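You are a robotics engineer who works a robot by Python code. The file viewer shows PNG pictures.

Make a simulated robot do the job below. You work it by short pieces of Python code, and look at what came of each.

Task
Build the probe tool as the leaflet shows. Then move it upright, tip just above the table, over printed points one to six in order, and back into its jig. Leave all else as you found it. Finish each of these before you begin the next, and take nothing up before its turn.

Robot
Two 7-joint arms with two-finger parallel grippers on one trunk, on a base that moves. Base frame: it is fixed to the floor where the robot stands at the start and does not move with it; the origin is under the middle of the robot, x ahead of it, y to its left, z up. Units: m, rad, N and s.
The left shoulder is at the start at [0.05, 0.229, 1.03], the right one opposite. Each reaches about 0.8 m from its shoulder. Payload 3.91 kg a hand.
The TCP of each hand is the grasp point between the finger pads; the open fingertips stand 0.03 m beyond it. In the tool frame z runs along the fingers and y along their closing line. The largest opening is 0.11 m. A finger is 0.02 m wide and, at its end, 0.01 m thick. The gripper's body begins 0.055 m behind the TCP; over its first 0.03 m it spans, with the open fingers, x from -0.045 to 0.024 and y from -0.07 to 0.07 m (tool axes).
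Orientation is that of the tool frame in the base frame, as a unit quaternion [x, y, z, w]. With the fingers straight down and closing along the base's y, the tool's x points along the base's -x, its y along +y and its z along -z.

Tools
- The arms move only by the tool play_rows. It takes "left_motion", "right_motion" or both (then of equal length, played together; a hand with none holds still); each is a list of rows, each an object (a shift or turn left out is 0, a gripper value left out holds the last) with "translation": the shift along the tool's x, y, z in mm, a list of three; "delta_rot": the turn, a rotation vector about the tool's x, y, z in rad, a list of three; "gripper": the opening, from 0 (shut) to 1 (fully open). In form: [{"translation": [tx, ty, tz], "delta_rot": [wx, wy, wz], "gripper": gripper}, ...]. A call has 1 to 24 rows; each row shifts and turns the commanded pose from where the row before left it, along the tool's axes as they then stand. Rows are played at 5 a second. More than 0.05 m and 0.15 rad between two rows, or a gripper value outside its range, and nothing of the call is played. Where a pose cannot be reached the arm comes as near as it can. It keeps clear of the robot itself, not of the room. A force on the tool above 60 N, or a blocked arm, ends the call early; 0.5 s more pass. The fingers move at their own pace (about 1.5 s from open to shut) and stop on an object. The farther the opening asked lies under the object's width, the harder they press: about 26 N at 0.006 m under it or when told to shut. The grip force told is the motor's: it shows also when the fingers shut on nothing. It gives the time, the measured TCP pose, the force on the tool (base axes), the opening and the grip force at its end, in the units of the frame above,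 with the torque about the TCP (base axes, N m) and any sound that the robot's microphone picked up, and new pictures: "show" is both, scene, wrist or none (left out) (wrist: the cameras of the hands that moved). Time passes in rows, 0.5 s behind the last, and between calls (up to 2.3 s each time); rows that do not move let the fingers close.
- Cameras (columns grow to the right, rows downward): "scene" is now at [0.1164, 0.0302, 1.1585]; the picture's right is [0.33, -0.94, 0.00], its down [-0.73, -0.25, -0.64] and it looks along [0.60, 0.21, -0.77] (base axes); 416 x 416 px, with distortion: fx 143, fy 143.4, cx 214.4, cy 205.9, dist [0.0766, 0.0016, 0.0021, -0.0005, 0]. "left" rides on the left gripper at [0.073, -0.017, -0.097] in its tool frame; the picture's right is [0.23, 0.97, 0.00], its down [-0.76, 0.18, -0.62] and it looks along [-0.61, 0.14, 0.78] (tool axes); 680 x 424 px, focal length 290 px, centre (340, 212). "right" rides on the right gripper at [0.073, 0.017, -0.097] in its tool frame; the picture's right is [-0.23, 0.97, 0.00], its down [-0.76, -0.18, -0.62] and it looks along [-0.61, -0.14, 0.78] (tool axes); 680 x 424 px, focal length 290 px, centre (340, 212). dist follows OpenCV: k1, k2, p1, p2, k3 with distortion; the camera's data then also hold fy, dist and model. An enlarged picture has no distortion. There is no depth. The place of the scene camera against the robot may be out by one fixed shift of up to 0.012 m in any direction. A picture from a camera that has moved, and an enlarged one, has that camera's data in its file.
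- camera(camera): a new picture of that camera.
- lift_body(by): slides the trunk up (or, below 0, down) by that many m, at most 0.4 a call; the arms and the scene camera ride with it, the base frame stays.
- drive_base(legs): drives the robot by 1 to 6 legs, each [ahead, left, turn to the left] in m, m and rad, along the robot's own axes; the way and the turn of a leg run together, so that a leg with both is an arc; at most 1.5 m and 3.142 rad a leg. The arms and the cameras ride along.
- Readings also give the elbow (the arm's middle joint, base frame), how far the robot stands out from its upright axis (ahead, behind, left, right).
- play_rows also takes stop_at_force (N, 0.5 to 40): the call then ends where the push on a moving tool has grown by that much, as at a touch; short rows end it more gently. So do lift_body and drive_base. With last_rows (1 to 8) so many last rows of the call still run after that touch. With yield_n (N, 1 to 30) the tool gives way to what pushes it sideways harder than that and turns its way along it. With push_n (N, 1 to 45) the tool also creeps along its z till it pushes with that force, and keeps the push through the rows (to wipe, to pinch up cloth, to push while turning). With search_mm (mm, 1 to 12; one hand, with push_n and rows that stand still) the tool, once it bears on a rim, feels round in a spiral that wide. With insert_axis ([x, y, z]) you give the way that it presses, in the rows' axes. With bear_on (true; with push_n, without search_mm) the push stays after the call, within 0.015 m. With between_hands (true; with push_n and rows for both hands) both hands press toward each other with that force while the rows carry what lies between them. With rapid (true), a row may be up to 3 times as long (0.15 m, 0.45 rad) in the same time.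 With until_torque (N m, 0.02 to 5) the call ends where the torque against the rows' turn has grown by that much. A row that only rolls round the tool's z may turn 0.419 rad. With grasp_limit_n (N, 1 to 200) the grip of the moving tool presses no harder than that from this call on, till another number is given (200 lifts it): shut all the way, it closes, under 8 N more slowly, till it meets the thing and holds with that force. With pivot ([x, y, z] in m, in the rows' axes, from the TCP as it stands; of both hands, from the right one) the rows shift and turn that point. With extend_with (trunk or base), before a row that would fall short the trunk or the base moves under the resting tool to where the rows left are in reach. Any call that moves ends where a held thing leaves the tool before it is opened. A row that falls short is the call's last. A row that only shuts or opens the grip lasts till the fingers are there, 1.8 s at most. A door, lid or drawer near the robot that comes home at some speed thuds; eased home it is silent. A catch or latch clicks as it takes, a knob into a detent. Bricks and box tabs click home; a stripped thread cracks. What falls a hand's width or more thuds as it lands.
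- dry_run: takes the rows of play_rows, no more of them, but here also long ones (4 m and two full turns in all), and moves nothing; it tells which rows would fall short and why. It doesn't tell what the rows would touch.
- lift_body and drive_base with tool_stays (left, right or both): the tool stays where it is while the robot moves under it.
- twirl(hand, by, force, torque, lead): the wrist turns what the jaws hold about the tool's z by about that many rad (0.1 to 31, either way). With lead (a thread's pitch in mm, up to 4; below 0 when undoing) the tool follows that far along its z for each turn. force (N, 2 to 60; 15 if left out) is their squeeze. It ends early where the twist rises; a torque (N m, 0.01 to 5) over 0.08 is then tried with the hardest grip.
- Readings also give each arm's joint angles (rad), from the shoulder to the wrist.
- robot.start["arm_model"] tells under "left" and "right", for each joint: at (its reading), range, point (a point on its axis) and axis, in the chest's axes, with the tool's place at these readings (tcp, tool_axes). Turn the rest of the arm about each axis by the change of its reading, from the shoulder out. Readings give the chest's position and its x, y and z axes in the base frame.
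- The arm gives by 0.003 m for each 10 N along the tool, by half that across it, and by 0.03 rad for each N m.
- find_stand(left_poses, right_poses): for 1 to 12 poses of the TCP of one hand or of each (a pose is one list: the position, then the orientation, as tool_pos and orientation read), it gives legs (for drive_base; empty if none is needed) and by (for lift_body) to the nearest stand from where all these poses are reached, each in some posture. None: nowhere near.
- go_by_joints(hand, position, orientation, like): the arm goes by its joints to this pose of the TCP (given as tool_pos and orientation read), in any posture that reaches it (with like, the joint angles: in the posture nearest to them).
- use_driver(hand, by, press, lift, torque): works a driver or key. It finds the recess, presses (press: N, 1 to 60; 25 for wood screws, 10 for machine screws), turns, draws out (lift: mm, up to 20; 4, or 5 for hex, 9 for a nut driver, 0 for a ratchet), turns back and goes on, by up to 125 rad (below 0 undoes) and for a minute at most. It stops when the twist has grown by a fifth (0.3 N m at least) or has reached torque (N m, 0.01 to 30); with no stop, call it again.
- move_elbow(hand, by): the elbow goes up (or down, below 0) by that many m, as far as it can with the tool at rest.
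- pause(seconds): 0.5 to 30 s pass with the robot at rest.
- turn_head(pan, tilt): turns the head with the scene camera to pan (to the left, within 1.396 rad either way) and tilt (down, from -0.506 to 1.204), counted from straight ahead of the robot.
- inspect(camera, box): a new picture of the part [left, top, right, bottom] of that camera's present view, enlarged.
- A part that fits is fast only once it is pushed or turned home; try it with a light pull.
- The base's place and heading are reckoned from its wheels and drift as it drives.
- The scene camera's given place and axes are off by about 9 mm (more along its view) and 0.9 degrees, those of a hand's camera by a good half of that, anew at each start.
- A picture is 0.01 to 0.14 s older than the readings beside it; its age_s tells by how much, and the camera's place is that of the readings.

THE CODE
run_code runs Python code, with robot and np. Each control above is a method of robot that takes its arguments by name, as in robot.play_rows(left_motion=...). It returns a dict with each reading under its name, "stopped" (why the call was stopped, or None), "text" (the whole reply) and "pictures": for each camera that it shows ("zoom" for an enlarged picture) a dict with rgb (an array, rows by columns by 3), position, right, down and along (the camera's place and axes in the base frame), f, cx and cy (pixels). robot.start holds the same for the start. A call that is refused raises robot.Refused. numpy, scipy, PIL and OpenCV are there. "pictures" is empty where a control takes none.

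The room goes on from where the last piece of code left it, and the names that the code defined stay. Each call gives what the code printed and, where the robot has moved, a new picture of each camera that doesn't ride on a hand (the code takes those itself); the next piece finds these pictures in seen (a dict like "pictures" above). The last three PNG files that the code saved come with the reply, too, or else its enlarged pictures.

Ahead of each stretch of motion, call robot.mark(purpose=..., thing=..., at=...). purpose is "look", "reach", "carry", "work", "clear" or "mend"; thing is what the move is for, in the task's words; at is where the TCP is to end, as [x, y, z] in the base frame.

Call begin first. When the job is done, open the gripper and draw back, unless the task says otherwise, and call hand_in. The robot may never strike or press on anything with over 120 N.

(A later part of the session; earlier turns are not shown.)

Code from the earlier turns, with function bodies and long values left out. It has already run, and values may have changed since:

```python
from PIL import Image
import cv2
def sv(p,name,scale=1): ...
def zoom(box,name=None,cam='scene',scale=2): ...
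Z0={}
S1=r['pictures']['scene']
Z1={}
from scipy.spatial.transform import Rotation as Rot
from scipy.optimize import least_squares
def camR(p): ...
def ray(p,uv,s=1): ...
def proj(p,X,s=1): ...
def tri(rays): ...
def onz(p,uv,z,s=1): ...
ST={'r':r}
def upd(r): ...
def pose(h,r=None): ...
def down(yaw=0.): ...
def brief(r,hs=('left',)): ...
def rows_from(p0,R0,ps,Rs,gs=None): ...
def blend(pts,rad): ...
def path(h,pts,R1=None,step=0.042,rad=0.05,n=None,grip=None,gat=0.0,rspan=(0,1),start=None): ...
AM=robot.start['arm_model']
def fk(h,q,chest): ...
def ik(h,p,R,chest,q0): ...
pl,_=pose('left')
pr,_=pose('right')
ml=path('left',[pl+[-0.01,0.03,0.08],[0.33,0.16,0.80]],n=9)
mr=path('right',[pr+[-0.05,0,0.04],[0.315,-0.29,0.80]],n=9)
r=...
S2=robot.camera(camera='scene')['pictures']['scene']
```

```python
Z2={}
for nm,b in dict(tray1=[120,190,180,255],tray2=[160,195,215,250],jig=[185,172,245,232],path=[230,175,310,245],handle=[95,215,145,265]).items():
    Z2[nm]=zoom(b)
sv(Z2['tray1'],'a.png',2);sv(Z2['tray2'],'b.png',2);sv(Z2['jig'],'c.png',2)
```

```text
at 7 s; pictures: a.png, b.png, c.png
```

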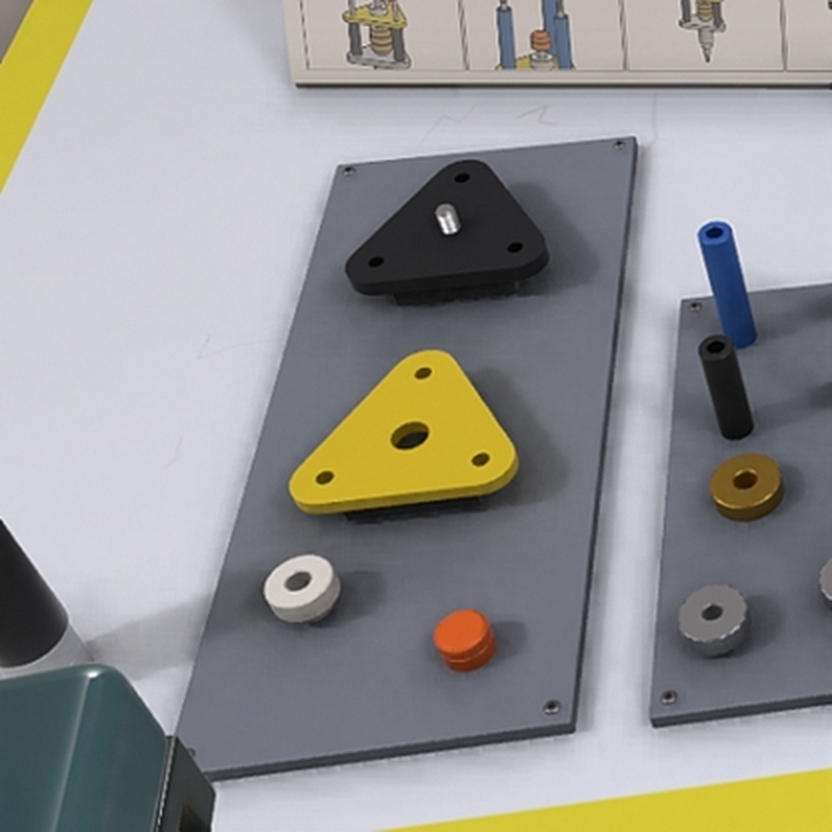

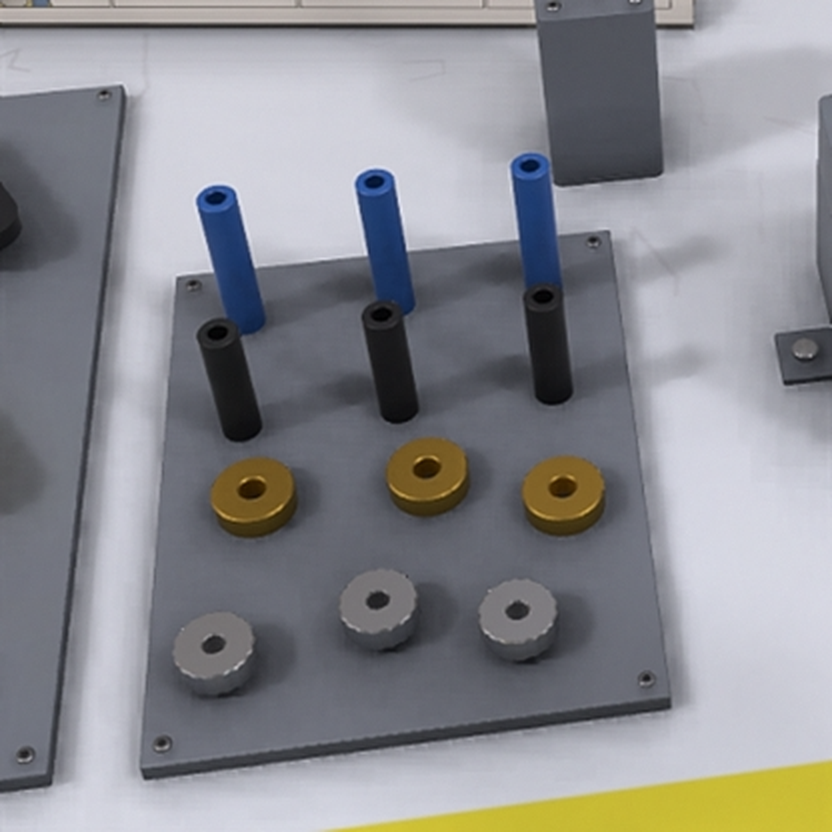

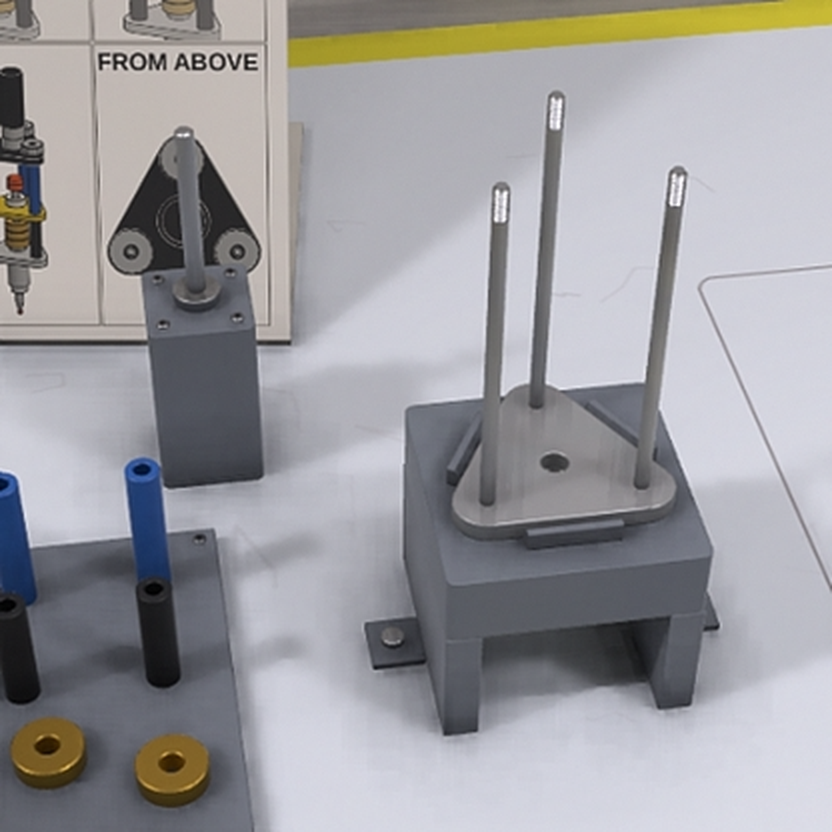

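```python
sv(Z1['tray1'],'a.png',2);sv(Z1['shaft'],'b.png',2);sv(Z1['handle'],'c.png',2)
```

```text
at 7 s; pictures: a.png, b.png, c.png
```

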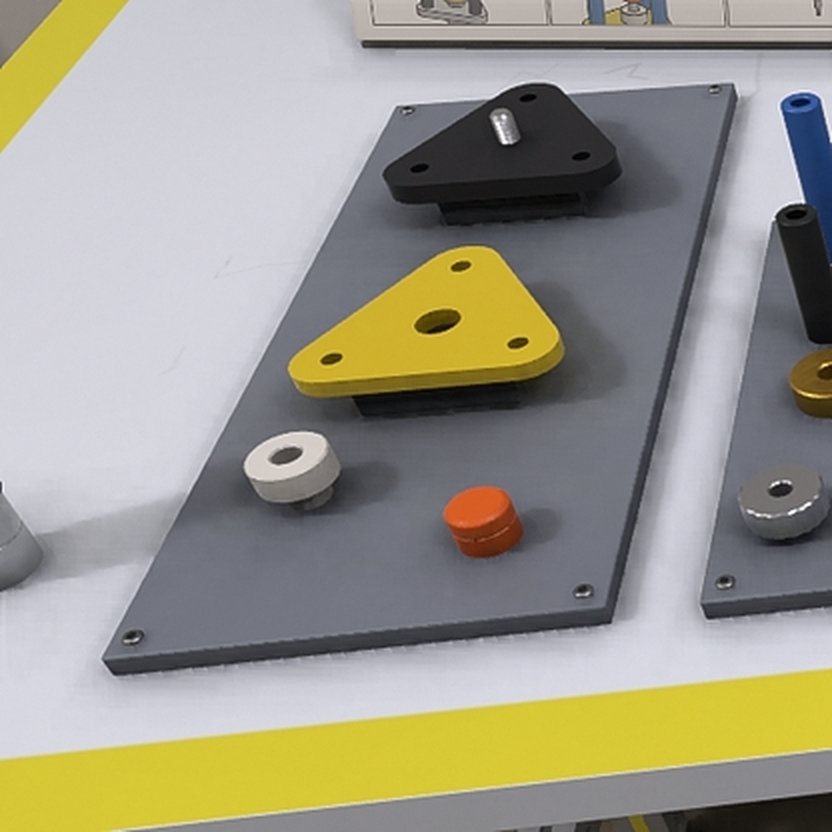

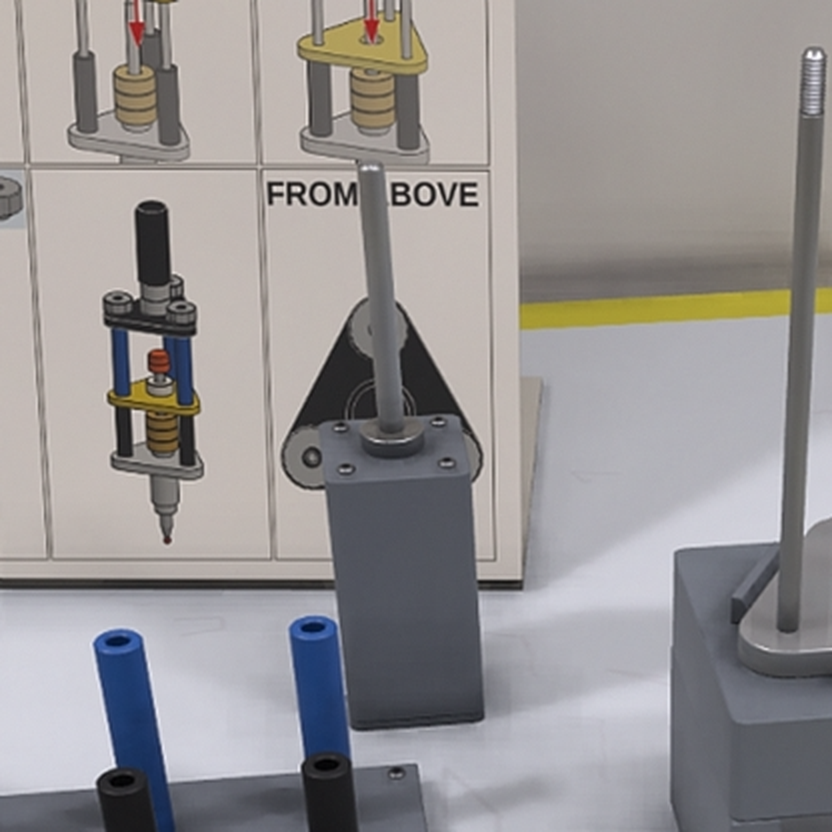

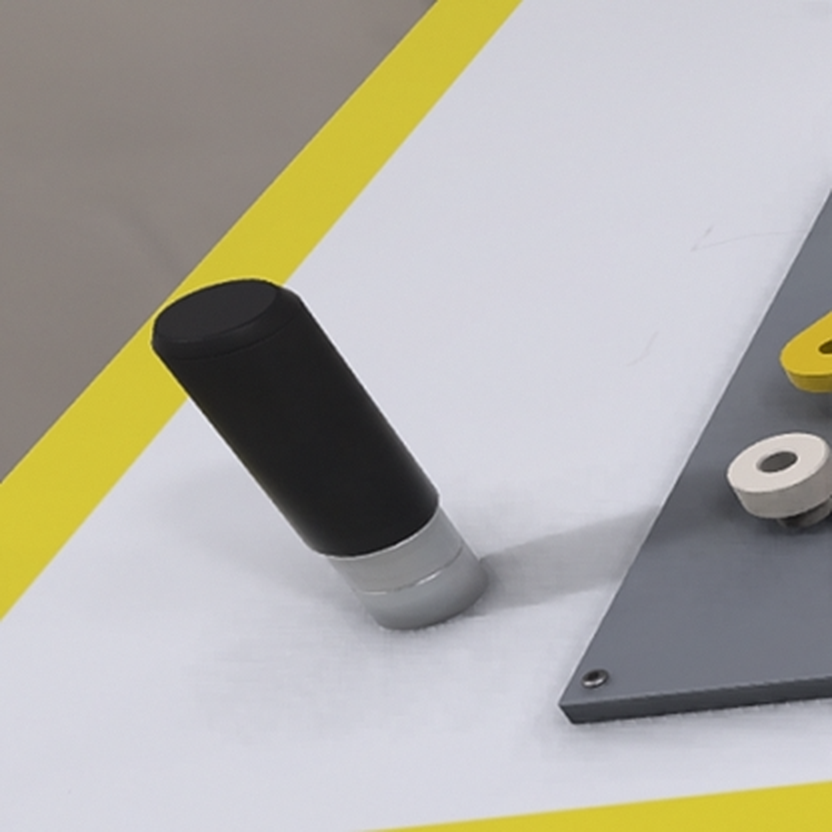

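```python
OB=[]
def add(p,d,s=2):
    for k,uv in d.items(): OB.append((k,p,uv,s))
add(Z0['tray2'],dict(t2a=(97,503),t2b=(601,649),t2c=(679,282),t2d=(261,185),bl0=(343,61),bl1=(508,96),bl2=(682,132),bk0=(296,174),bk1=(466,212),bk2=(646,253),w0=(262,340),w1=(439,385),w2=(576,451),n0=(181,436),n1=(352,463),n2=(493,525),t1c=(234,27)))
add(Z1['tray2'],dict(t2a=(112,748),t2b=(689,689),t2c=(639,299),bl0=(201,191),bl1=(383,179),bl2=(563,165),bk0=(195,321),bk1=(386,306),bk2=(574,292),w0=(235,502),w1=(438,484),w2=(596,502),n0=(176,640),n1=(374,599),n2=(538,609),t1c=(99,176)))
add(Z2['tray2'],dict(t2a=(162,743),t2b=(646,679),t2c=(593,241),t2d=(193,285),bl0=(216,198),bl1=(375,181),bl2=(530,165),bk0=(218,332),bk1=(382,314),bk2=(542,296),w0=(251,487),w1=(427,466),w2=(563,486),n0=(213,644),n1=(378,600),n2=(517,610),t1c=(104,95),t1b=(25,754)))
add(Z0['tray1'],dict(t1a=(236,538),t1b=(586,638),t1d=(568,149),yL=(453,356),yR=(607,393),yB=(579,307),yC=(546,351),kL=(571,205),kR=(711,236),kB=(681,166),stud=(658,174),bush=(395,428),cap=(528,528),handle=(126,203)))
add(Z1['tray1'],dict(t1a=(132,637),t1b=(584,591),t1c=(714,90),t1d=(406,110),yL=(331,358),yR=(517,343),yB=(460,266),yC=(437,320),kL=(419,167),kR=(581,156),kB=(528,97),stud=(501,113),bush=(285,456),cap=(478,506)))
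add(Z2['tray1'],dict(t1b=(552,707),t1c=(619,145),t1d=(348,171),yL=(324,477),yR=(480,459),yB=(423,373),yC=(409,435),kL=(376,261),kR=(515,247),kB=(462,177),stud=(444,210),bush=(297,581),cap=(461,632)))
add(Z1['handle'],dict(handle=(217,311),t1a=(594,678)))
add(Z0['jig'],dict(hole=(540,338),fL=(423,345),fR=(679,399),fB=(532,274)))
add(Z1['rods'],dict(hole=(391,674),fL=(308,708),fR=(503,694),fB=(368,623),rL=(331,180),rR=(565,171),rB=(401,121)))
add(Z2['jig'],dict(hole=(554,462),fL=(487,502),fR=(643,485),fB=(537,404),rL=(501,186),rR=(678,170),rB=(556,94),sh=(183,131),h0=(163,324),h1=(238,318),h2=(230,273),h3=(157,279)))
add(Z1['shaft'],dict(sh=(371,165),h0=(346,469),h1=(447,463),h2=(438,422),h3=(340,428),rL=(815,50)))
add(Z0['shaft'],{})
def corr(p,e):
    R=camR(p); R2=R@Rot.from_rotvec(e[:3]).as_matrix(); q=dict(p); q['position']=np.array(p['position'])+R@e[3:6]
    q['right'],q['down'],q['along']=R2.T; return q
names=sorted({o[0] for o in OB})
def solve(e):
    X={}
    for k in names: X[k]=tri([ray(corr(p,e),uv,s) for kk,p,uv,s in OB if kk==k])[0]
    return X
def res(e):
    X=solve(e); out=[(proj(corr(p,e),X[k],s)-uv) for k,p,uv,s in OB]
    z=np.array([X[k][2] for k in ['t1a','t1b','t1c','t1d','t2a','t2b','t2c','t2d']])
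    vert=np.r_[[(X['r'+c]-X['f'+c])[:2] for c in 'LRB']].ravel()
    return np.r_[np.ravel(out),e[:3]/0.01,e[3:]/0.006,(z-z.mean())/0.0005,vert/0.001]
s=least_squares(res,np.zeros(6),x_scale=0.01); ES=s.x; print(ES,np.sqrt(np.mean(s.fun**2)))
X0=solve(ES)
for k in names: print(k,X0[k])
```

```text
[ 0.0039 -0.0016 -0.0118  0.0051 -0.0017 -0.    ] 0.49498762915668926
bk0 [0.666  0.0448 0.8568]
bk1 [ 0.6611 -0.0099  0.8573]
bk2 [ 0.6569 -0.0647  0.8572]
bl0 [0.7171 0.0406 0.8712]
bl1 [ 0.7138 -0.0141  0.8706]
bl2 [ 0.7089 -0.069   0.8712]
bush [0.6117 0.2055 0.8253]
cap [0.5766 0.1458 0.8223]
fB [ 0.6856 -0.2225  0.8939]
fL [ 0.6366 -0.1889  0.8939]
fR [ 0.6324 -0.2478  0.8937]
h0 [ 0.7786 -0.089   0.8859]
h1 [ 0.7747 -0.1198  0.8865]
h2 [ 0.8062 -0.122   0.8862]
h3 [ 0.81   -0.0912  0.8856]
handle [0.6046 0.2954 0.8925]
hole [ 0.6527 -0.2195  0.8932]
kB [0.8279 0.1575 0.8294]
kL [0.7785 0.1907 0.8299]
kR [0.7744 0.1322 0.8294]
n0 [0.5639 0.0563 0.8222]
n1 [0.5689 0.0043 0.8224]
n2 [ 0.5547 -0.0386  0.8222]
rB [ 0.687  -0.2223  1.0333]
rL [ 0.6381 -0.1889  1.0335]
rR [ 0.6339 -0.2478  1.0333]
sh [ 0.793  -0.1056  0.9684]
stud [0.7924 0.1598 0.8413]
t1a [0.5568 0.2424 0.8078]
t1b [0.5467 0.1164 0.808 ]
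t1c [0.8603 0.0919 0.8083]
t1d [0.8696 0.2171 0.809 ]
t2a [0.5409 0.0753 0.8082]
t2b [ 0.529  -0.0752  0.8079]
t2c [ 0.7291 -0.0912  0.8083]
t2d [0.7398 0.0594 0.8089]
w0 [0.6287 0.0417 0.818 ]
w1 [ 0.6244 -0.0167  0.8178]
w2 [ 0.6052 -0.0608  0.8175]
yB [0.7071 0.1667 0.828 ]
yC [0.6738 0.1696 0.8279]
yL [0.6595 0.2003 0.8275]
yR [0.6543 0.1415 0.8279]
at 7 s; pictures: none, as the robot has not moved
```

```python
ZT=0.800
PT=[onz(corr(Z1['path'],ES),uv,ZT,2) for uv in [(260,465),(533,447),(568,349),(394,260),(362,352),(155,289)]]
print(np.array(PT))
print('leaflet bottom',onz(corr(Z2['tray1'],ES),(297,87),ZT,2),onz(corr(Z2['jig'],ES),(291,344),ZT,2))
print('leaflet top',tri([ray(corr(S1,ES),(229,190),2),ray(corr(S2,ES),(268,293),2)]),tri([ray(corr(S1,ES),(408,197),2),ray(corr(S2,ES),(411,295),2)]))
print('edge',[onz(corr(S1,ES),uv,ZT,2) for uv in [(200,457),(400,439),(600,417)]])
yaw=-0.075
def P7(p,y=yaw): return list(p)+list(down(y).as_quat())
Lp=[P7([.793,-.106,.98]),P7([.793,-.106,1.1]),P7([.653,-.22,1.16]),P7([.687,-.222,1.13]),P7([.634,-.248,1.13]),P7([.79,.16,.845],yaw+1.57),P7([.577,.146,.835]),P7([.605,.295,.89]),P7([.555,-.039,.835]),P7([.653,-.22,1.07],yaw+1.57)]
Rp=[P7([p[0],p[1],1.1]) for p in PT]+[P7([.653,-.22,1.2])]
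print(robot.find_stand(left_poses=Lp,right_poses=Rp)['text'])
for base in [(0.23,-0.12,-0.075),(0.21,-0.13,-0.075),(0.24,-0.14,-0.075)]:
    ch=(np.array([base[0],base[1],1.259]),Rot.from_euler('z',base[2]).as_matrix())
    print(base,[round(np.linalg.norm(np.array(p[:3])+[0,0,.19]-(ch[0]+ch[1]@[.05,.229,0])),3) for p in Lp],[round(np.linalg.norm(np.array(p[:3])+[0,0,.19]-(ch[0]+ch[1]@[.05,-.229,0])),3) for p in Rp])
m=np.array(AM['left']['point']);print(np.linalg.norm(m[3]-m[1]),np.linalg.norm(m[5]-m[3]))
zoom([190,300,290,400],'a.png')
print(ray(S1,(475,655),2),ray(S2,(480,688),2))
```

```text
[[ 0.5404 -0.3812  0.8   ]
 [ 0.5163 -0.5704  0.8   ]
 [ 0.6178 -0.689   0.8   ]
 [ 0.7816 -0.6518  0.8   ]
 [ 0.6499 -0.5307  0.8   ]
 [ 0.7791 -0.4203  0.8   ]]
leaflet bottom [0.9545 0.2525 0.8   ] [ 0.858  -0.1561  0.8   ]
leaflet top (array([1.095 , 0.2182, 1.0641]), [2.400861576432713, 2.4008615764327073]) (array([ 1.0009, -0.1903,  1.0663]), [0.9924722689707375, 0.9924722689708448])
edge [array([0.5016, 0.2454, 0.8   ]), array([ 0.4637, -0.0628,  0.8   ]), array([ 0.4337, -0.4338,  0.8   ])]
legs: [[0.3, -0.225, 0.0]]
by: -0.1
(0.23, -0.12, -0.075) [np.float64(0.546), np.float64(0.54), np.float64(0.49), np.float64(0.512), np.float64(0.492), np.float64(0.544), np.float64(0.367), np.float64(0.404), np.float64(0.377), np.float64(0.482)] [np.float64(0.281), np.float64(0.336), np.float64(0.49), np.float64(0.6), np.float64(0.428), np.float64(0.522), np.float64(0.432)]
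(0.21, -0.13, -0.075) [np.float64(0.561), np.float64(0.554), np.float64(0.499), np.float64(0.522), np.float64(0.499), np.float64(0.564), np.float64(0.384), np.float64(0.424), np.float64(0.387), np.float64(0.49)] [np.float64(0.3), np.float64(0.345), np.float64(0.499), np.float64(0.613), np.float64(0.442), np.float64(0.54), np.float64(0.454)]
(0.24, -0.14, -0.075) [np.float64(0.53), np.float64(0.523), np.float64(0.47), np.float64(0.492), np.float64(0.47), np.float64(0.538), np.float64(0.363), np.float64(0.406), np.float64(0.363), np.float64(0.461)] [np.float64(0.27), np.float64(0.316), np.float64(0.47), np.float64(0.582), np.float64(0.41), np.float64(0.51), np.float64(0.43)]
0.31063967872762166 0.3006994679077434
(array([ 0.1272, -0.0249,  1.1714]), array([ 0.111 , -0.1496, -0.9825])) (array([ 0.1273, -0.0249,  1.4005]), array([ 0.0556, -0.1408, -0.9885]))
at 7 s; pictures: scene, a.png
```

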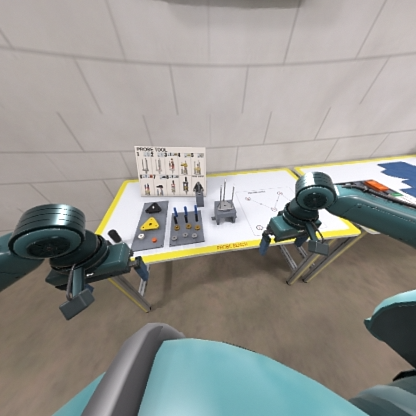

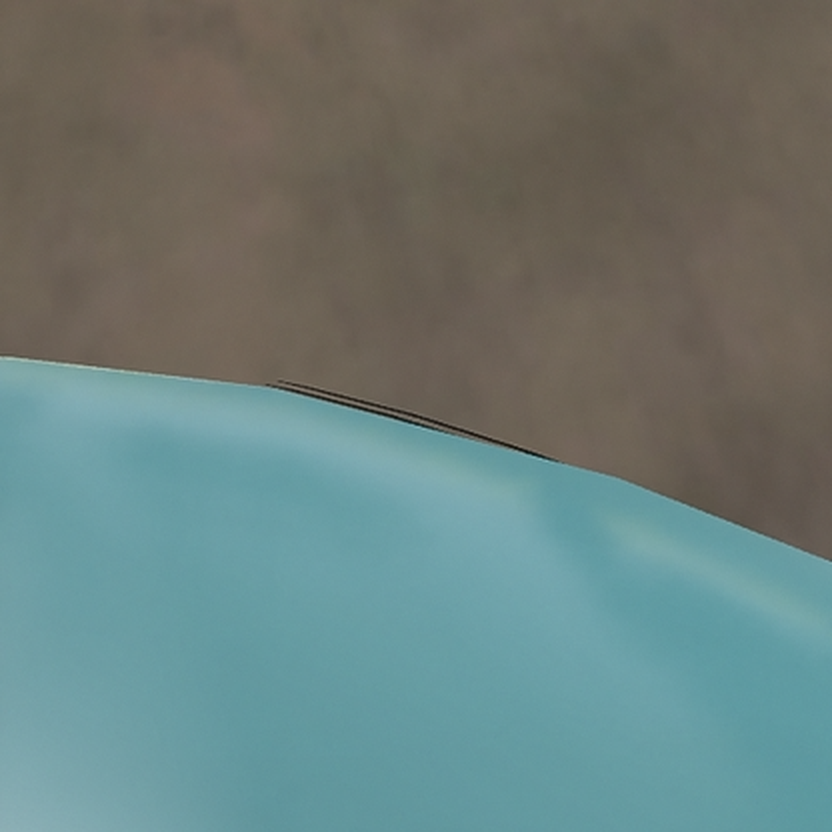

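```python
robot.mark(purpose='reach',thing='probe shaft (stand at the bench)',at=[0.577,-0.004,1.03])
r=upd(robot.drive_base(legs=[[0.238,-0.131,-0.073]])); print(r['text'])
S3=r['pictures']['scene']; sv(S3,'a.png',2)
L=robot.camera(camera='left')['pictures']['left'];R=robot.camera(camera='right')['pictures']['right']
sv(L,'b.png',1.5);sv(R,'c.png',1.5)
print({k:v for k,v in L.items() if k!='rgb'})
```

```text
time: 9.5
left_tool_pos: [0.5739, -0.0055, 1.0288]
left_orientation: [0.036, 0.999, -0.001, 0.001]
left_force: [-0.3, -0.1, 0.6]
left_wrist_torque: [0.01, 0.01, 0.0]
left_grip_width: 0.1101
left_gripper_force: 0.1
left_joint angles: [0.805, 0.709, -0.881, 2.278, 1.197, -2.007, 1.285]
left_elbow: [0.4985, 0.2582, 1.0984]
right_tool_pos: [0.5263, -0.4526, 1.0311]
right_orientation: [0.037, 0.999, -0.001, -0.001]
right_force: [0.6, 0.1, 0.0]
right_wrist_torque: [-0.03, 0.01, -0.03]
right_grip_width: 0.11
right_gripper_force: 0.0
right_joint angles: [0.51, 1.192, -0.545, 2.34, 1.328, -1.794, 0.934]
right_elbow: [0.3201, -0.6605, 1.1576]
trunk travel left (down, up): [-0.479, 0.024]
robot x, y, heading: [0.2295, -0.1401, -0.074]
stands out: [0.376, 0.295, 0.49, 0.585]
chest position: [0.2314, -0.1414, 1.2577]
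chest axes: [[0.9973, -0.0731, -0.0002], [0.0731, 0.9973, 0.0001], [0.0002, -0.0001, 1.0]]
head pan, tilt: [-0.25, 0.749]
{'position': array([ 0.4996, -0.0166,  1.1251]), 'right': array([-0.1542,  0.988 , -0.0034]), 'down': array([0.7707, 0.1224, 0.6254]), 'along': array([ 0.6182,  0.0938, -0.7804]), 'f': 289.9, 'cx': 340.0, 'cy': 212.0, 'age_s': 0.037}
at 9 s; pictures: scene, a.png, b.png, c.png
```

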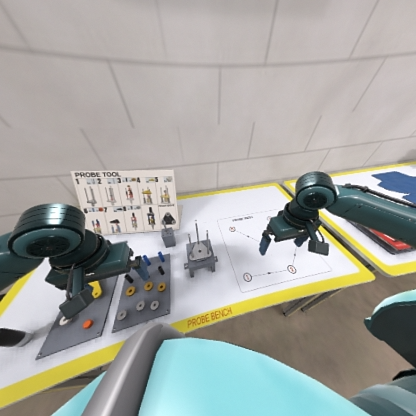

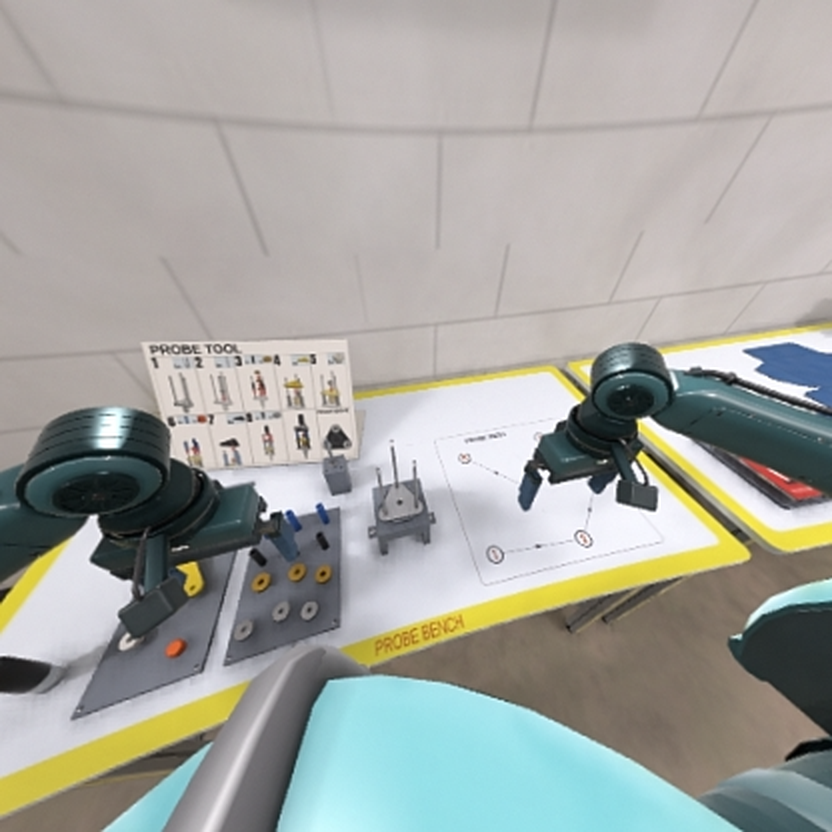

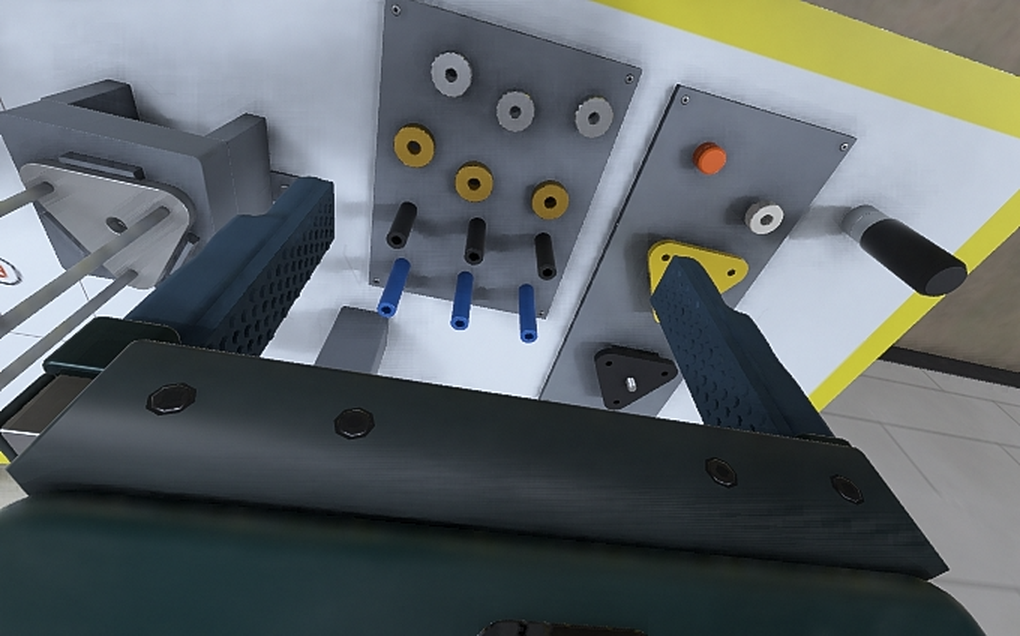

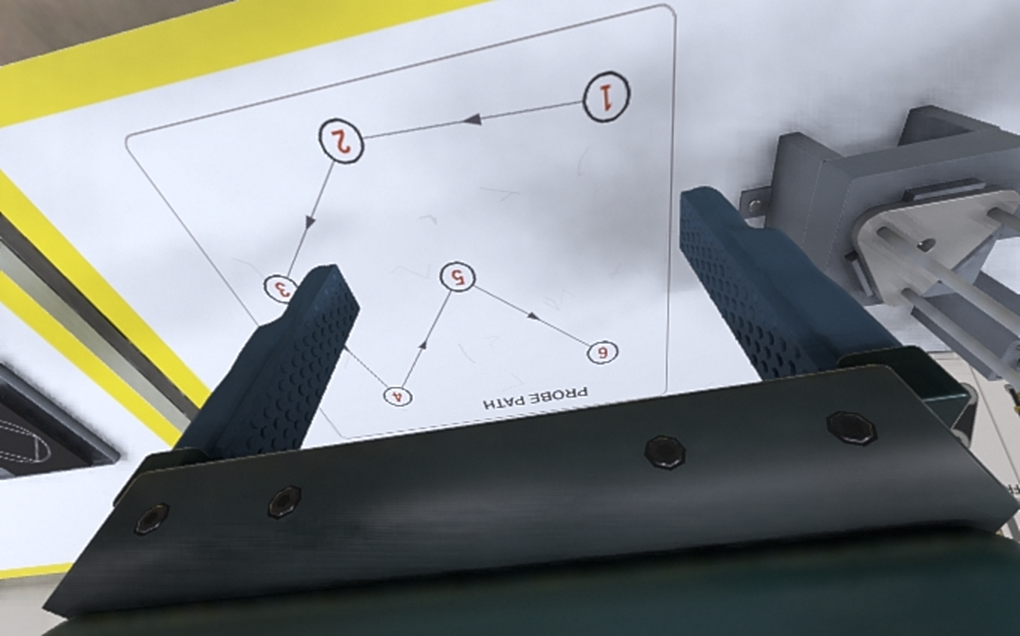

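```python
Z3={}
for nm,b in dict(jig=[172,212,238,282],tray2=[108,270,178,340],path=[218,205,318,295]).items():
    Z3[nm]=zoom(b)
sv(Z3['jig'],'a.png',2);sv(Z3['tray2'],'b.png',2)
z=zoom([120,100,240,220],cam='left'); print(z['rgb'].shape,{k:v for k,v in z.items() if k!='rgb'})
FL=z; sv(z,'c.png',2)
FR=zoom([410,150,530,270],cam='left')
L0=L;R0=R
```

```text
(424, 680, 3) {'position': array([ 0.4996, -0.0166,  1.1251]), 'right': array([-0.1542,  0.988 , -0.0034]), 'down': array([0.7707, 0.1224, 0.6254]), 'along': array([ 0.6182,  0.0938, -0.7804]), 'f': 1024.4, 'cx': 905.3, 'cy': 395.7, 'age_s': 0.037}
at 9 s; pictures: a.png, b.png, c.png
```

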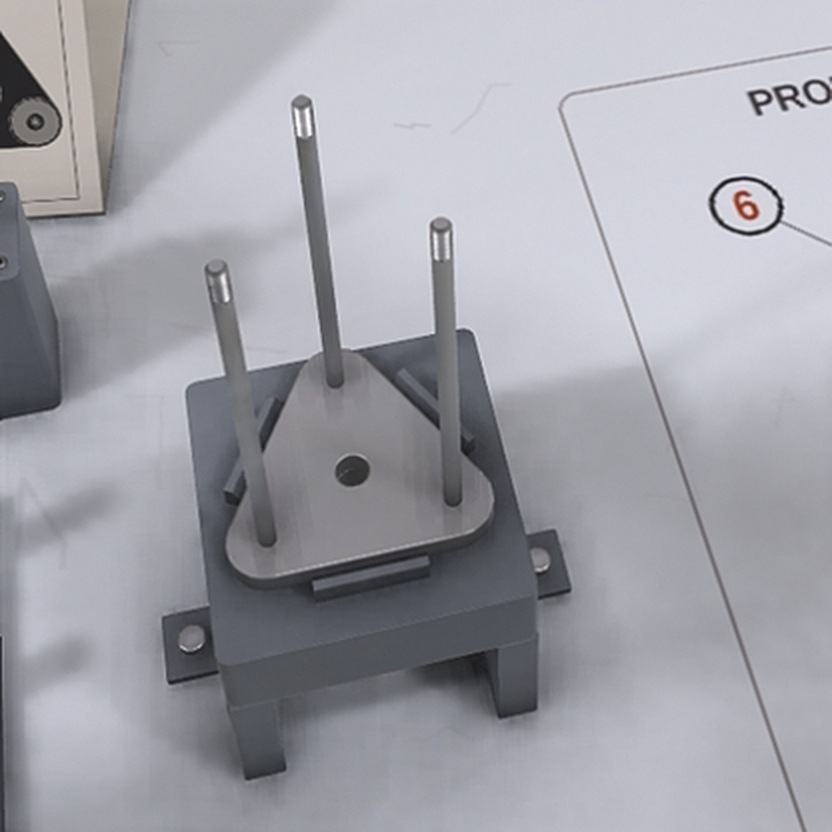

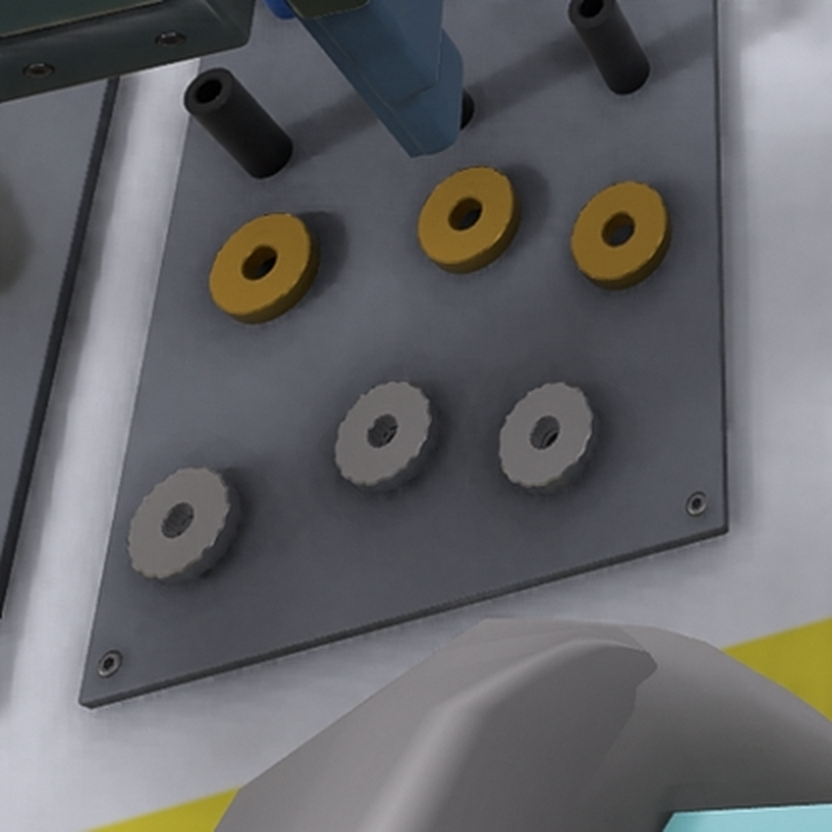

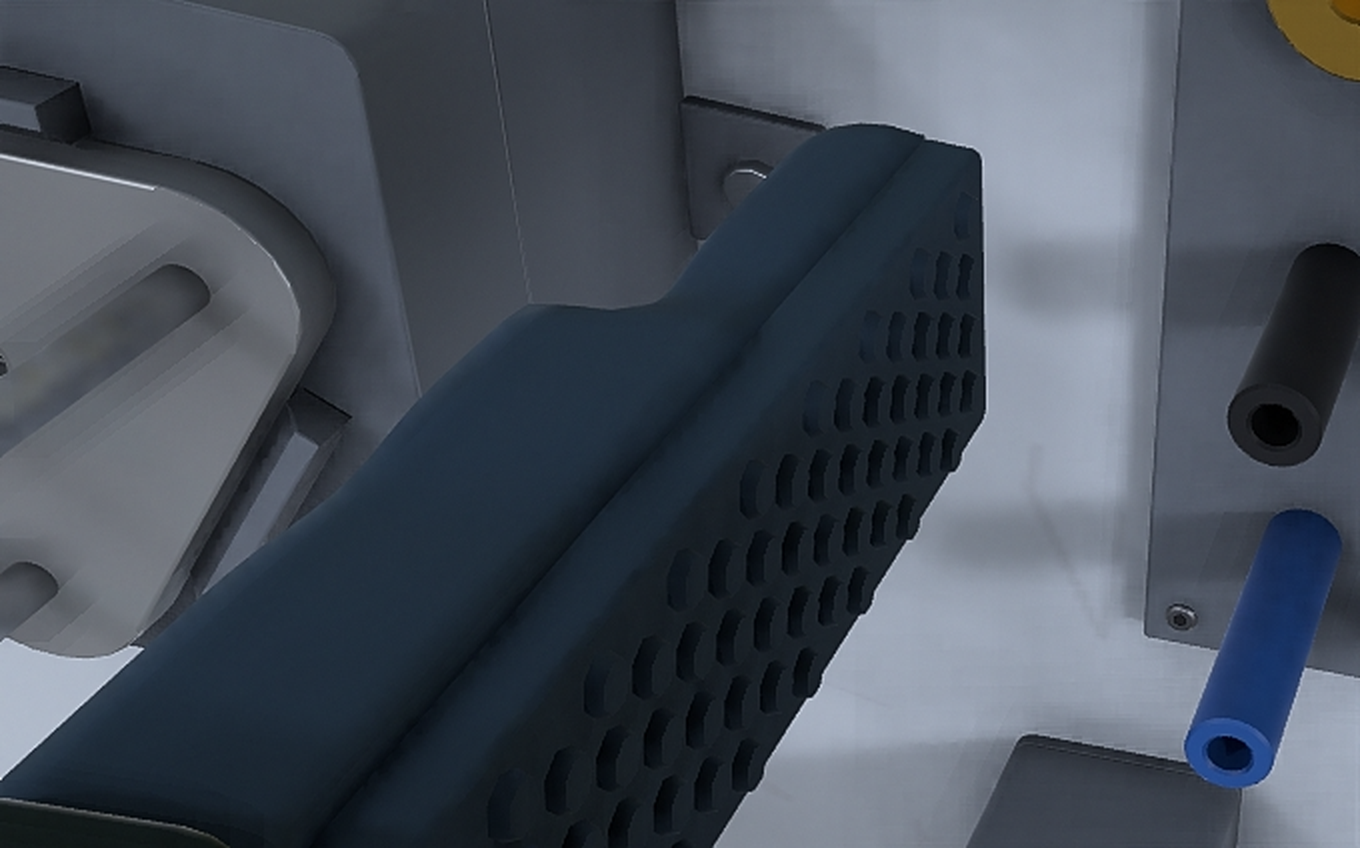

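```python
OB2=[(k,p,uv,s,'old',1.0) for k,p,uv,s in OB]
def add2(p,d,s,cam,sig=1.0):
    for k,uv in d.items(): OB2.append((k,p,uv,s,cam,sig))
add2(Z1['path'],{f'P{i+1}':uv for i,uv in enumerate([(260,465),(533,447),(568,349),(394,260),(362,352),(155,289)])},2,'old')
add2(Z3['jig'],dict(hole=(352,470),fL=(266,538),fR=(453,498),fB=(335,380),rL=(216,266),rR=(441,223),rB=(301,101),P6=(746,205)),2,'scene',1.5)
add2(Z3['tray2'],dict(t2a=(108,663),t2b=(696,503),n0=(177,520),n1=(382,431),n2=(544,432),w0=(259,261),w1=(465,214),w2=(619,229),bk0=(208,92)),2,'scene',1.2)
add2(L0,dict(t2b=(396,10),t2a=(630,78),t2c=(376,281),t2d=(540,314),t1b=(685,100),t1a=(844,146),n2=(451,74),n1=(515,111),n0=(593,118),w2=(414,147),w1=(474,183),w0=(550,201),bk2=(396,240),bk1=(474,256),bk0=(547,272),bl2=(386,310),bl1=(460,323),bl0=(529,336),cap=(711,159),bush=(766,218),yL=(731,272),yR=(666,258),hole=(116,224)),1.5,'left',1.0)
add2(R0,dict(hole=(926,245),fR=(884,232),fL=(995,213),fB=(908,293),P1=(606,96),P2=(341,141),P4=(398,396),P5=(457,276),P6=(602,352)),1.5,'right',1.2)
def drift(p,d):
    q=dict(p);Rz=Rot.from_euler('z',d[2]).as_matrix();c=np.array([.23,-.14,0])
    q['position']=Rz@(np.array(p['position'])-c)+c+[d[0],d[1],0]
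    for k in('right','down','along'): q[k]=Rz@np.array(p[k])
    return q
def cams(x):
    cache={};out=[]
    for k,p,uv,s,c,sig in OB2:
        if id(p) not in cache:
            cache[id(p)]={'old':lambda:drift(corr(p,x[:6]),x[6:9]),'scene':lambda:corr(p,x[:6]),'left':lambda:corr(p,x[9:15]),'right':lambda:corr(p,x[15:21])}[c]()
        out.append(cache[id(p)])
    return out
def solve2(x):
    C=cams(x);X={}
    for k in {o[0] for o in OB2}:
        rs=[ray(c,o[2],o[3]) for c,o in zip(C,OB2) if o[0]==k]
        if k[0]=='P': 
            zt=np.mean([tri([ray(c,o[2],o[3]) for c,o in zip(C,OB2) if o[0]==kk])[0][2] for kk in('t2a','t2b')])-0.008
            X[k]=np.mean([o+d*(zt-o[2])/d[2] for o,d in rs],0)
        else: X[k]=tri(rs)[0]
    return C,X
def res2(x):
    C,X=solve2(x); out=[(proj(c,X[o[0]],o[3])-o[2])/o[5] for c,o in zip(C,OB2)]
    z=np.array([X[k][2] for k in ['t1a','t1b','t1c','t1d','t2a','t2b','t2c','t2d']])
    vert=np.r_[[(X['r'+c]-X['f'+c])[:2] for c in 'LRB']].ravel()
    sg=np.r_[[.01]*3,[.006]*3,.02,.02,.03,[.006]*3,[.003]*3,[.006]*3,[.003]*3]
    return np.r_[np.ravel(out),x/sg,(z-z.mean())/0.0005,vert/0.001]
s=least_squares(res2,np.r_[ES,np.zeros(15)],x_scale=0.01); xx=s.x; print(xx[:6],xx[6:9],xx[9:15],xx[15:],np.sqrt(np.mean(s.fun**2)))
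ES,DR,EL,ER=xx[:6],xx[6:9],xx[9:15],xx[15:]
C,X1=solve2(xx)
for k in sorted(X1): print(k,X1[k])
sv(FR,'a.png',2)
```

```text
[ 0.0048  0.0073 -0.0033  0.0063 -0.001   0.0019] [0.0004 0.0004 0.0045] [ 0.0025  0.0102  0.0007 -0.0001  0.0025 -0.0008] [-0.0038  0.0029 -0.0098  0.0011 -0.0026  0.0006] 0.5503395806986758
P1 [ 0.538  -0.3857  0.799 ]
P2 [ 0.5126 -0.5743  0.799 ]
P3 [ 0.6133 -0.6938  0.799 ]
P4 [ 0.7773 -0.6577  0.799 ]
P5 [ 0.646  -0.5358  0.799 ]
P6 [ 0.7755 -0.4267  0.799 ]
bk0 [0.6668 0.0392 0.8559]
bk1 [ 0.6622 -0.0154  0.856 ]
bk2 [ 0.6581 -0.0703  0.8556]
bl0 [0.7186 0.0347 0.87  ]
bl1 [ 0.7144 -0.0199  0.8696]
bl2 [ 0.7102 -0.075   0.8696]
bush [0.614  0.2    0.8241]
cap [0.5798 0.1411 0.82  ]
fB [ 0.6855 -0.2283  0.8927]
fL [ 0.6377 -0.1946  0.8919]
fR [ 0.6322 -0.2532  0.8924]
h0 [ 0.7794 -0.0955  0.8845]
h1 [ 0.7753 -0.1263  0.8851]
h2 [ 0.8068 -0.1288  0.8849]
h3 [ 0.8108 -0.098   0.8843]
handle [0.6099 0.2916 0.8899]
hole [ 0.652  -0.2252  0.8918]
kB [0.8308 0.1508 0.828 ]
kL [0.7818 0.1844 0.8284]
kR [0.7771 0.1259 0.8279]
n0 [0.5666 0.0516 0.8198]
n1 [ 0.5707 -0.0005  0.8204]
n2 [ 0.556  -0.0434  0.8205]
rB [ 0.686  -0.2281  1.0322]
rL [ 0.6379 -0.1945  1.032 ]
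rR [ 0.6329 -0.2532  1.032 ]
sh [ 0.7935 -0.1123  0.9671]
stud [0.7953 0.1534 0.8399]
t1a [0.5592 0.2374 0.8068]
t1b [0.5488 0.1119 0.8066]
t1c [0.8627 0.0848 0.807 ]
t1d [0.873  0.2101 0.8076]
t2a [0.5422 0.0707 0.8073]
t2b [ 0.5296 -0.0797  0.8066]
t2c [ 0.7299 -0.0973  0.807 ]
t2d [0.744  0.0532 0.806 ]
w0 [0.6296 0.0363 0.8171]
w1 [ 0.6244 -0.022   0.8172]
w2 [ 0.6056 -0.0659  0.8164]
yB [0.7101 0.161  0.8263]
yC [0.6769 0.1641 0.8261]
yL [0.6621 0.1947 0.8261]
yR [0.6575 0.1364 0.8259]
at 9 s; pictures: a.png
```

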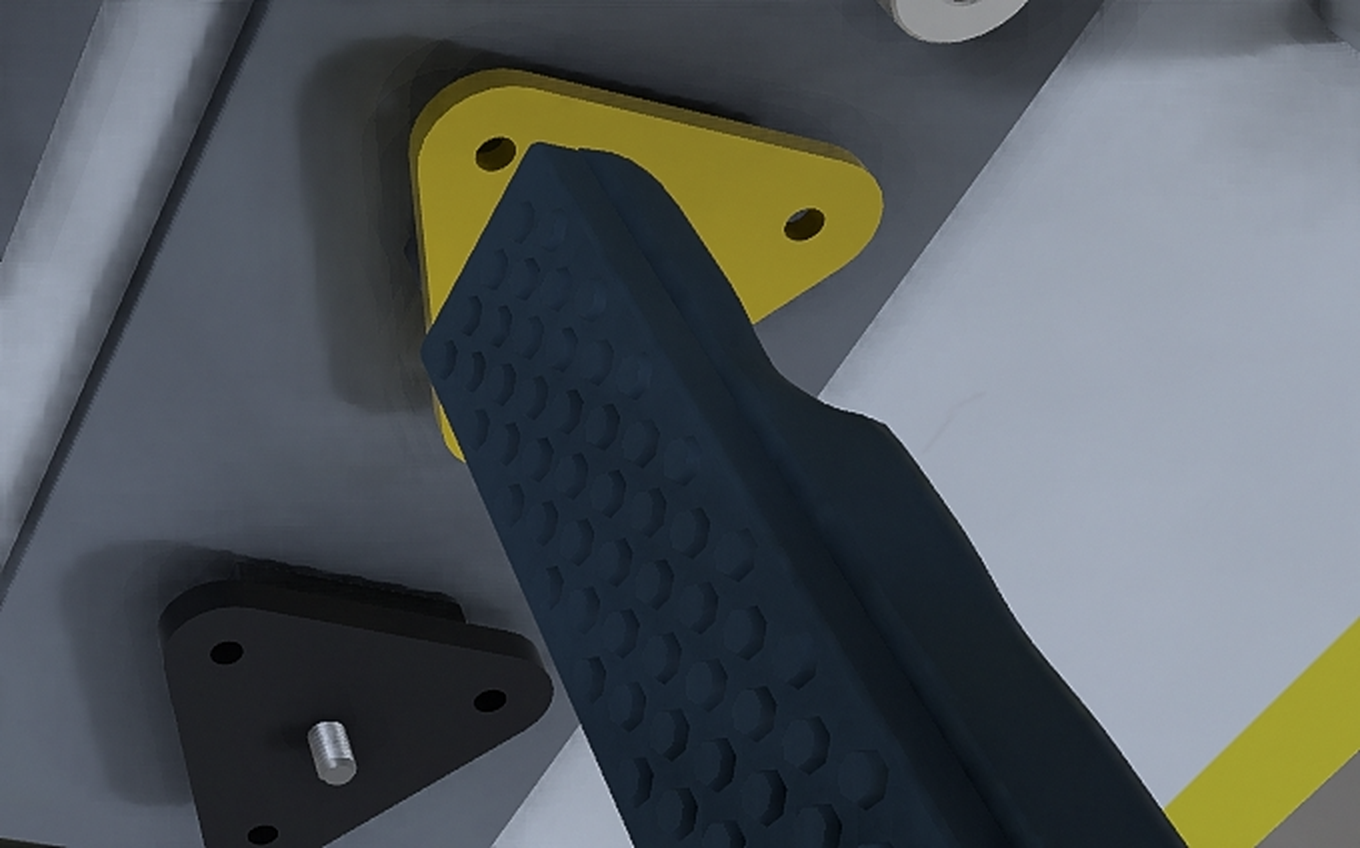

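```python
CT={}
for h,p in(('left',L0),('right',R0)):
    tp,tR=pose(h); CT[h]=(tR.inv().apply(p['position']-tp),tR.as_matrix().T@camR(p)); print(h,CT[h])
def intool(p,h='left'):
    q=dict(p);q['position']=CT[h][0].copy();q['right'],q['down'],q['along']=CT[h][1].T;return q
for E in(np.zeros(6),EL):
    for P,uv,y in[(FL,(980,151),-.055),(FL,(985,415),-.055),(FR,(532,143),.055),(FR,(420,355),.055)]:
        print(onz(corr(intool(P),E),uv,0.03,2))
    print()
```

```text
left (array([ 0.0731, -0.0166, -0.0964]), array([[ 0.2249, -0.7612, -0.6083],
       [ 0.9744,  0.1764,  0.1396],
       [ 0.001 , -0.6241,  0.7814]]))
right (array([ 0.0724,  0.018 , -0.095 ]), array([[-0.2244, -0.7595, -0.6105],
       [ 0.9745, -0.1765, -0.1386],
       [-0.0025, -0.6261,  0.7798]]))
[ 0.0134 -0.0569  0.03  ]
[-0.0058 -0.0569  0.03  ]
[0.0131 0.0531 0.03  ]
[-0.006   0.0531  0.03  ]

[ 0.0115 -0.0558  0.03  ]
[-0.0079 -0.0557  0.03  ]
[0.0115 0.056  0.03  ]
[-0.0079  0.0561  0.03  ]
at 9 s; pictures: none, as the robot has not moved
```

```python
from scipy.ndimage import map_coordinates, gaussian_filter1d
r=upd(robot.camera(camera='left')); brief(r,('left','right'))
for h in('left','right'):
    rr=robot.camera(camera=h);p=rr['pictures'][h];tp,tR=pose(h,rr); CT[h]=(tR.inv().apply(p['position']-tp),tR.as_matrix().T@camR(p)); print(h,CT[h],p['position'])
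E={'left':EL,'right':ER,'scene':ES}
def projd(p,X):
    c=camR(p).T@(np.array(X)-p['position']); x,y=c[0]/c[2],c[1]/c[2]
    if p.get('dist') is not None:
        k1,k2,p1,p2,k3=p['dist'];r2=x*x+y*y;f=1+k1*r2+k2*r2*r2
        x,y=x*f+2*p1*x*y+p2*(r2+2*x*x),y*f+p1*(r2+2*y*y)+2*p2*x*y
    return np.array([p['f']*x+p['cx'],p.get('fy',p['f'])*y+p['cy']])
FULL={}
def full(cam):
    rr=upd(robot.camera(camera=cam)); FULL[cam]=rr['pictures'][cam]; return FULL[cam]
def zat(cam,X,half=0.015,minpx=None):
    p=corr(FULL[cam],E[cam]); u,v=projd(p,X); H,W=p['rgb'].shape[:2]
    d=camR(p)[:,2]@(np.array(X)-p['position']); hp=max(half/d*p['f']*1.25,minpx or H/12)
    hp=min(hp,H/2)
    u=np.clip(u,hp,W-hp);v=np.clip(v,hp,H-hp)
    z=robot.inspect(camera=cam,box=[int(round(u-hp)),int(round(v-hp)),int(round(u+hp)),int(round(v+hp))])['pictures']['zoom']; z['cam']=cam; return z
def projN(p,Xs):
    c=(np.array(Xs)-p['position'])@camR(p); return np.stack([p['f']*c[...,0]/c[...,2]+p['cx'],p['f']*c[...,1]/c[...,2]+p['cy']],-1)
def ortho(z,X,half,n=300):
    p=corr(z,E[z['cam']]); g=np.linspace(half,-half,n)
    G=np.stack(np.broadcast_arrays(X[0]+g[:,None],X[1]+g[None,:],X[2]),-1); uv=projN(p,G).astype(np.float32)
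    return cv2.remap(z['rgb'],uv[...,0],uv[...,1],cv2.INTER_CUBIC)
def circ(z,X,r0,band=0.0015,arc=None,it=4,fixr=False):
    """fit a level circle near X (height kept); returns centre, radius, rms, inlier share"""
    p=corr(z,E[z['cam']]); im=cv2.GaussianBlur(z['rgb'].astype(np.float32),(0,0),0.8); c=np.array(X,float); rr=r0
    th=np.linspace(0,2*np.pi,90,endpoint=False) if arc is None else np.linspace(arc[0],arc[1],70)
    dv=np.stack([np.cos(th),np.sin(th),0*th],1)
    for i in range(it):
        b=band if i==0 else max(band/2**i,0.0004); t=np.linspace(-b,b,61)
        uv=projN(p,c+dv[:,None,:]*(rr+t)[None,:,None])
        pr=np.stack([map_coordinates(im[...,k],[uv[...,1],uv[...,0]],order=1,mode='nearest') for k in range(3)],-1)
        g=np.linalg.norm(gaussian_filter1d(np.sqrt(pr+5),1.5,axis=1,order=1),axis=2); g[:,:2]=0;g[:,-2:]=0
        j=g.argmax(1); P=c[:2]+dv[:,:2]*(rr+t[j])[:,None]
        f=lambda x:(np.linalg.norm(P-x[:2],axis=1)-(r0 if fixr else x[2]))*1000
        s=least_squares(f,np.r_[c[:2],rr],loss='cauchy',f_scale=0.12,x_scale=0.001); c[:2]=s.x[:2]; rr=r0 if fixr else s.x[2]
    e=np.abs(s.fun); return c,rr,float(np.median(e)),float(np.mean(e<0.15))
def tile(z,c,rs,half,txt='',n=300):
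    im=ortho(z,c,half,n).copy(); im=(255*(im/255.)**0.7).astype(np.uint8)
    for r_ in rs:
        for a in np.linspace(0,2*np.pi,24,endpoint=False):
            cv2.circle(im,(int(round(((n-1)/2+r_/half*(n-1)/2*np.cos(a))*16)),int(round(((n-1)/2+r_/half*(n-1)/2*np.sin(a))*16))),12,(255,0,0),-1,cv2.LINE_AA,4)
    cv2.putText(im,txt,(3,14),cv2.FONT_HERSHEY_SIMPLEX,0.45,(0,255,0),1,cv2.LINE_AA); return im
def mosaic(ts,name,cols=4):
    while len(ts)%cols and len(ts)>cols: ts=ts+[np.zeros_like(ts[0])]
    Image.fromarray(np.vstack([np.hstack(ts[i:i+cols]) for i in range(0,len(ts),cols)])).save(name)
X=dict(X1)
RAD={'w':0.0044,'n':0.0032,'bk':0.0033,'bl':0.0033,'t':0.0026,'hole':0.0045,'bush':0.0044,'y':0.0033,'k':0.0033,'yC':0.0065,'cap':0.008,'h':0.002}
def rad(k):
    for kk in (k,k[:2],k[:1]):
        if kk in RAD: return RAD[kk]
full('left'); V0={}; ts=[]
for k in ['w0','w1','w2','n0','n1','n2','bk0','bk1','bk2','bl0','bl1','bl2','t2a','t2b','t2c','t1a','t1b','hole','bush','yL','yR','kL','kR','cap']:
    z=zat('left',X[k]); V0[k]=z; c,rr,e,q=circ(z,X[k],rad(k),band=0.0012); ts.append(tile(z,c,[rr],0.016,f'{k} r{rr*1000:.2f} q{q:.2f}',n=220))
mosaic(ts,'a.png',6)
```

```text
Traceback (most recent call last):
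  File "code19", line 3, in <module>
    r=upd(robot.camera(camera='left')); brief(r,('left','right'))
                                        ~~~~~^^^^^^^^^^^^^^^^^^^^
  File "code9", line 10, in brief
    s=f"t={r['time']} stopped={r['stopped']}"
           ~^^^^^^^^
KeyError: 'time'
at 9 s; pictures: none, as the robot has not moved
```

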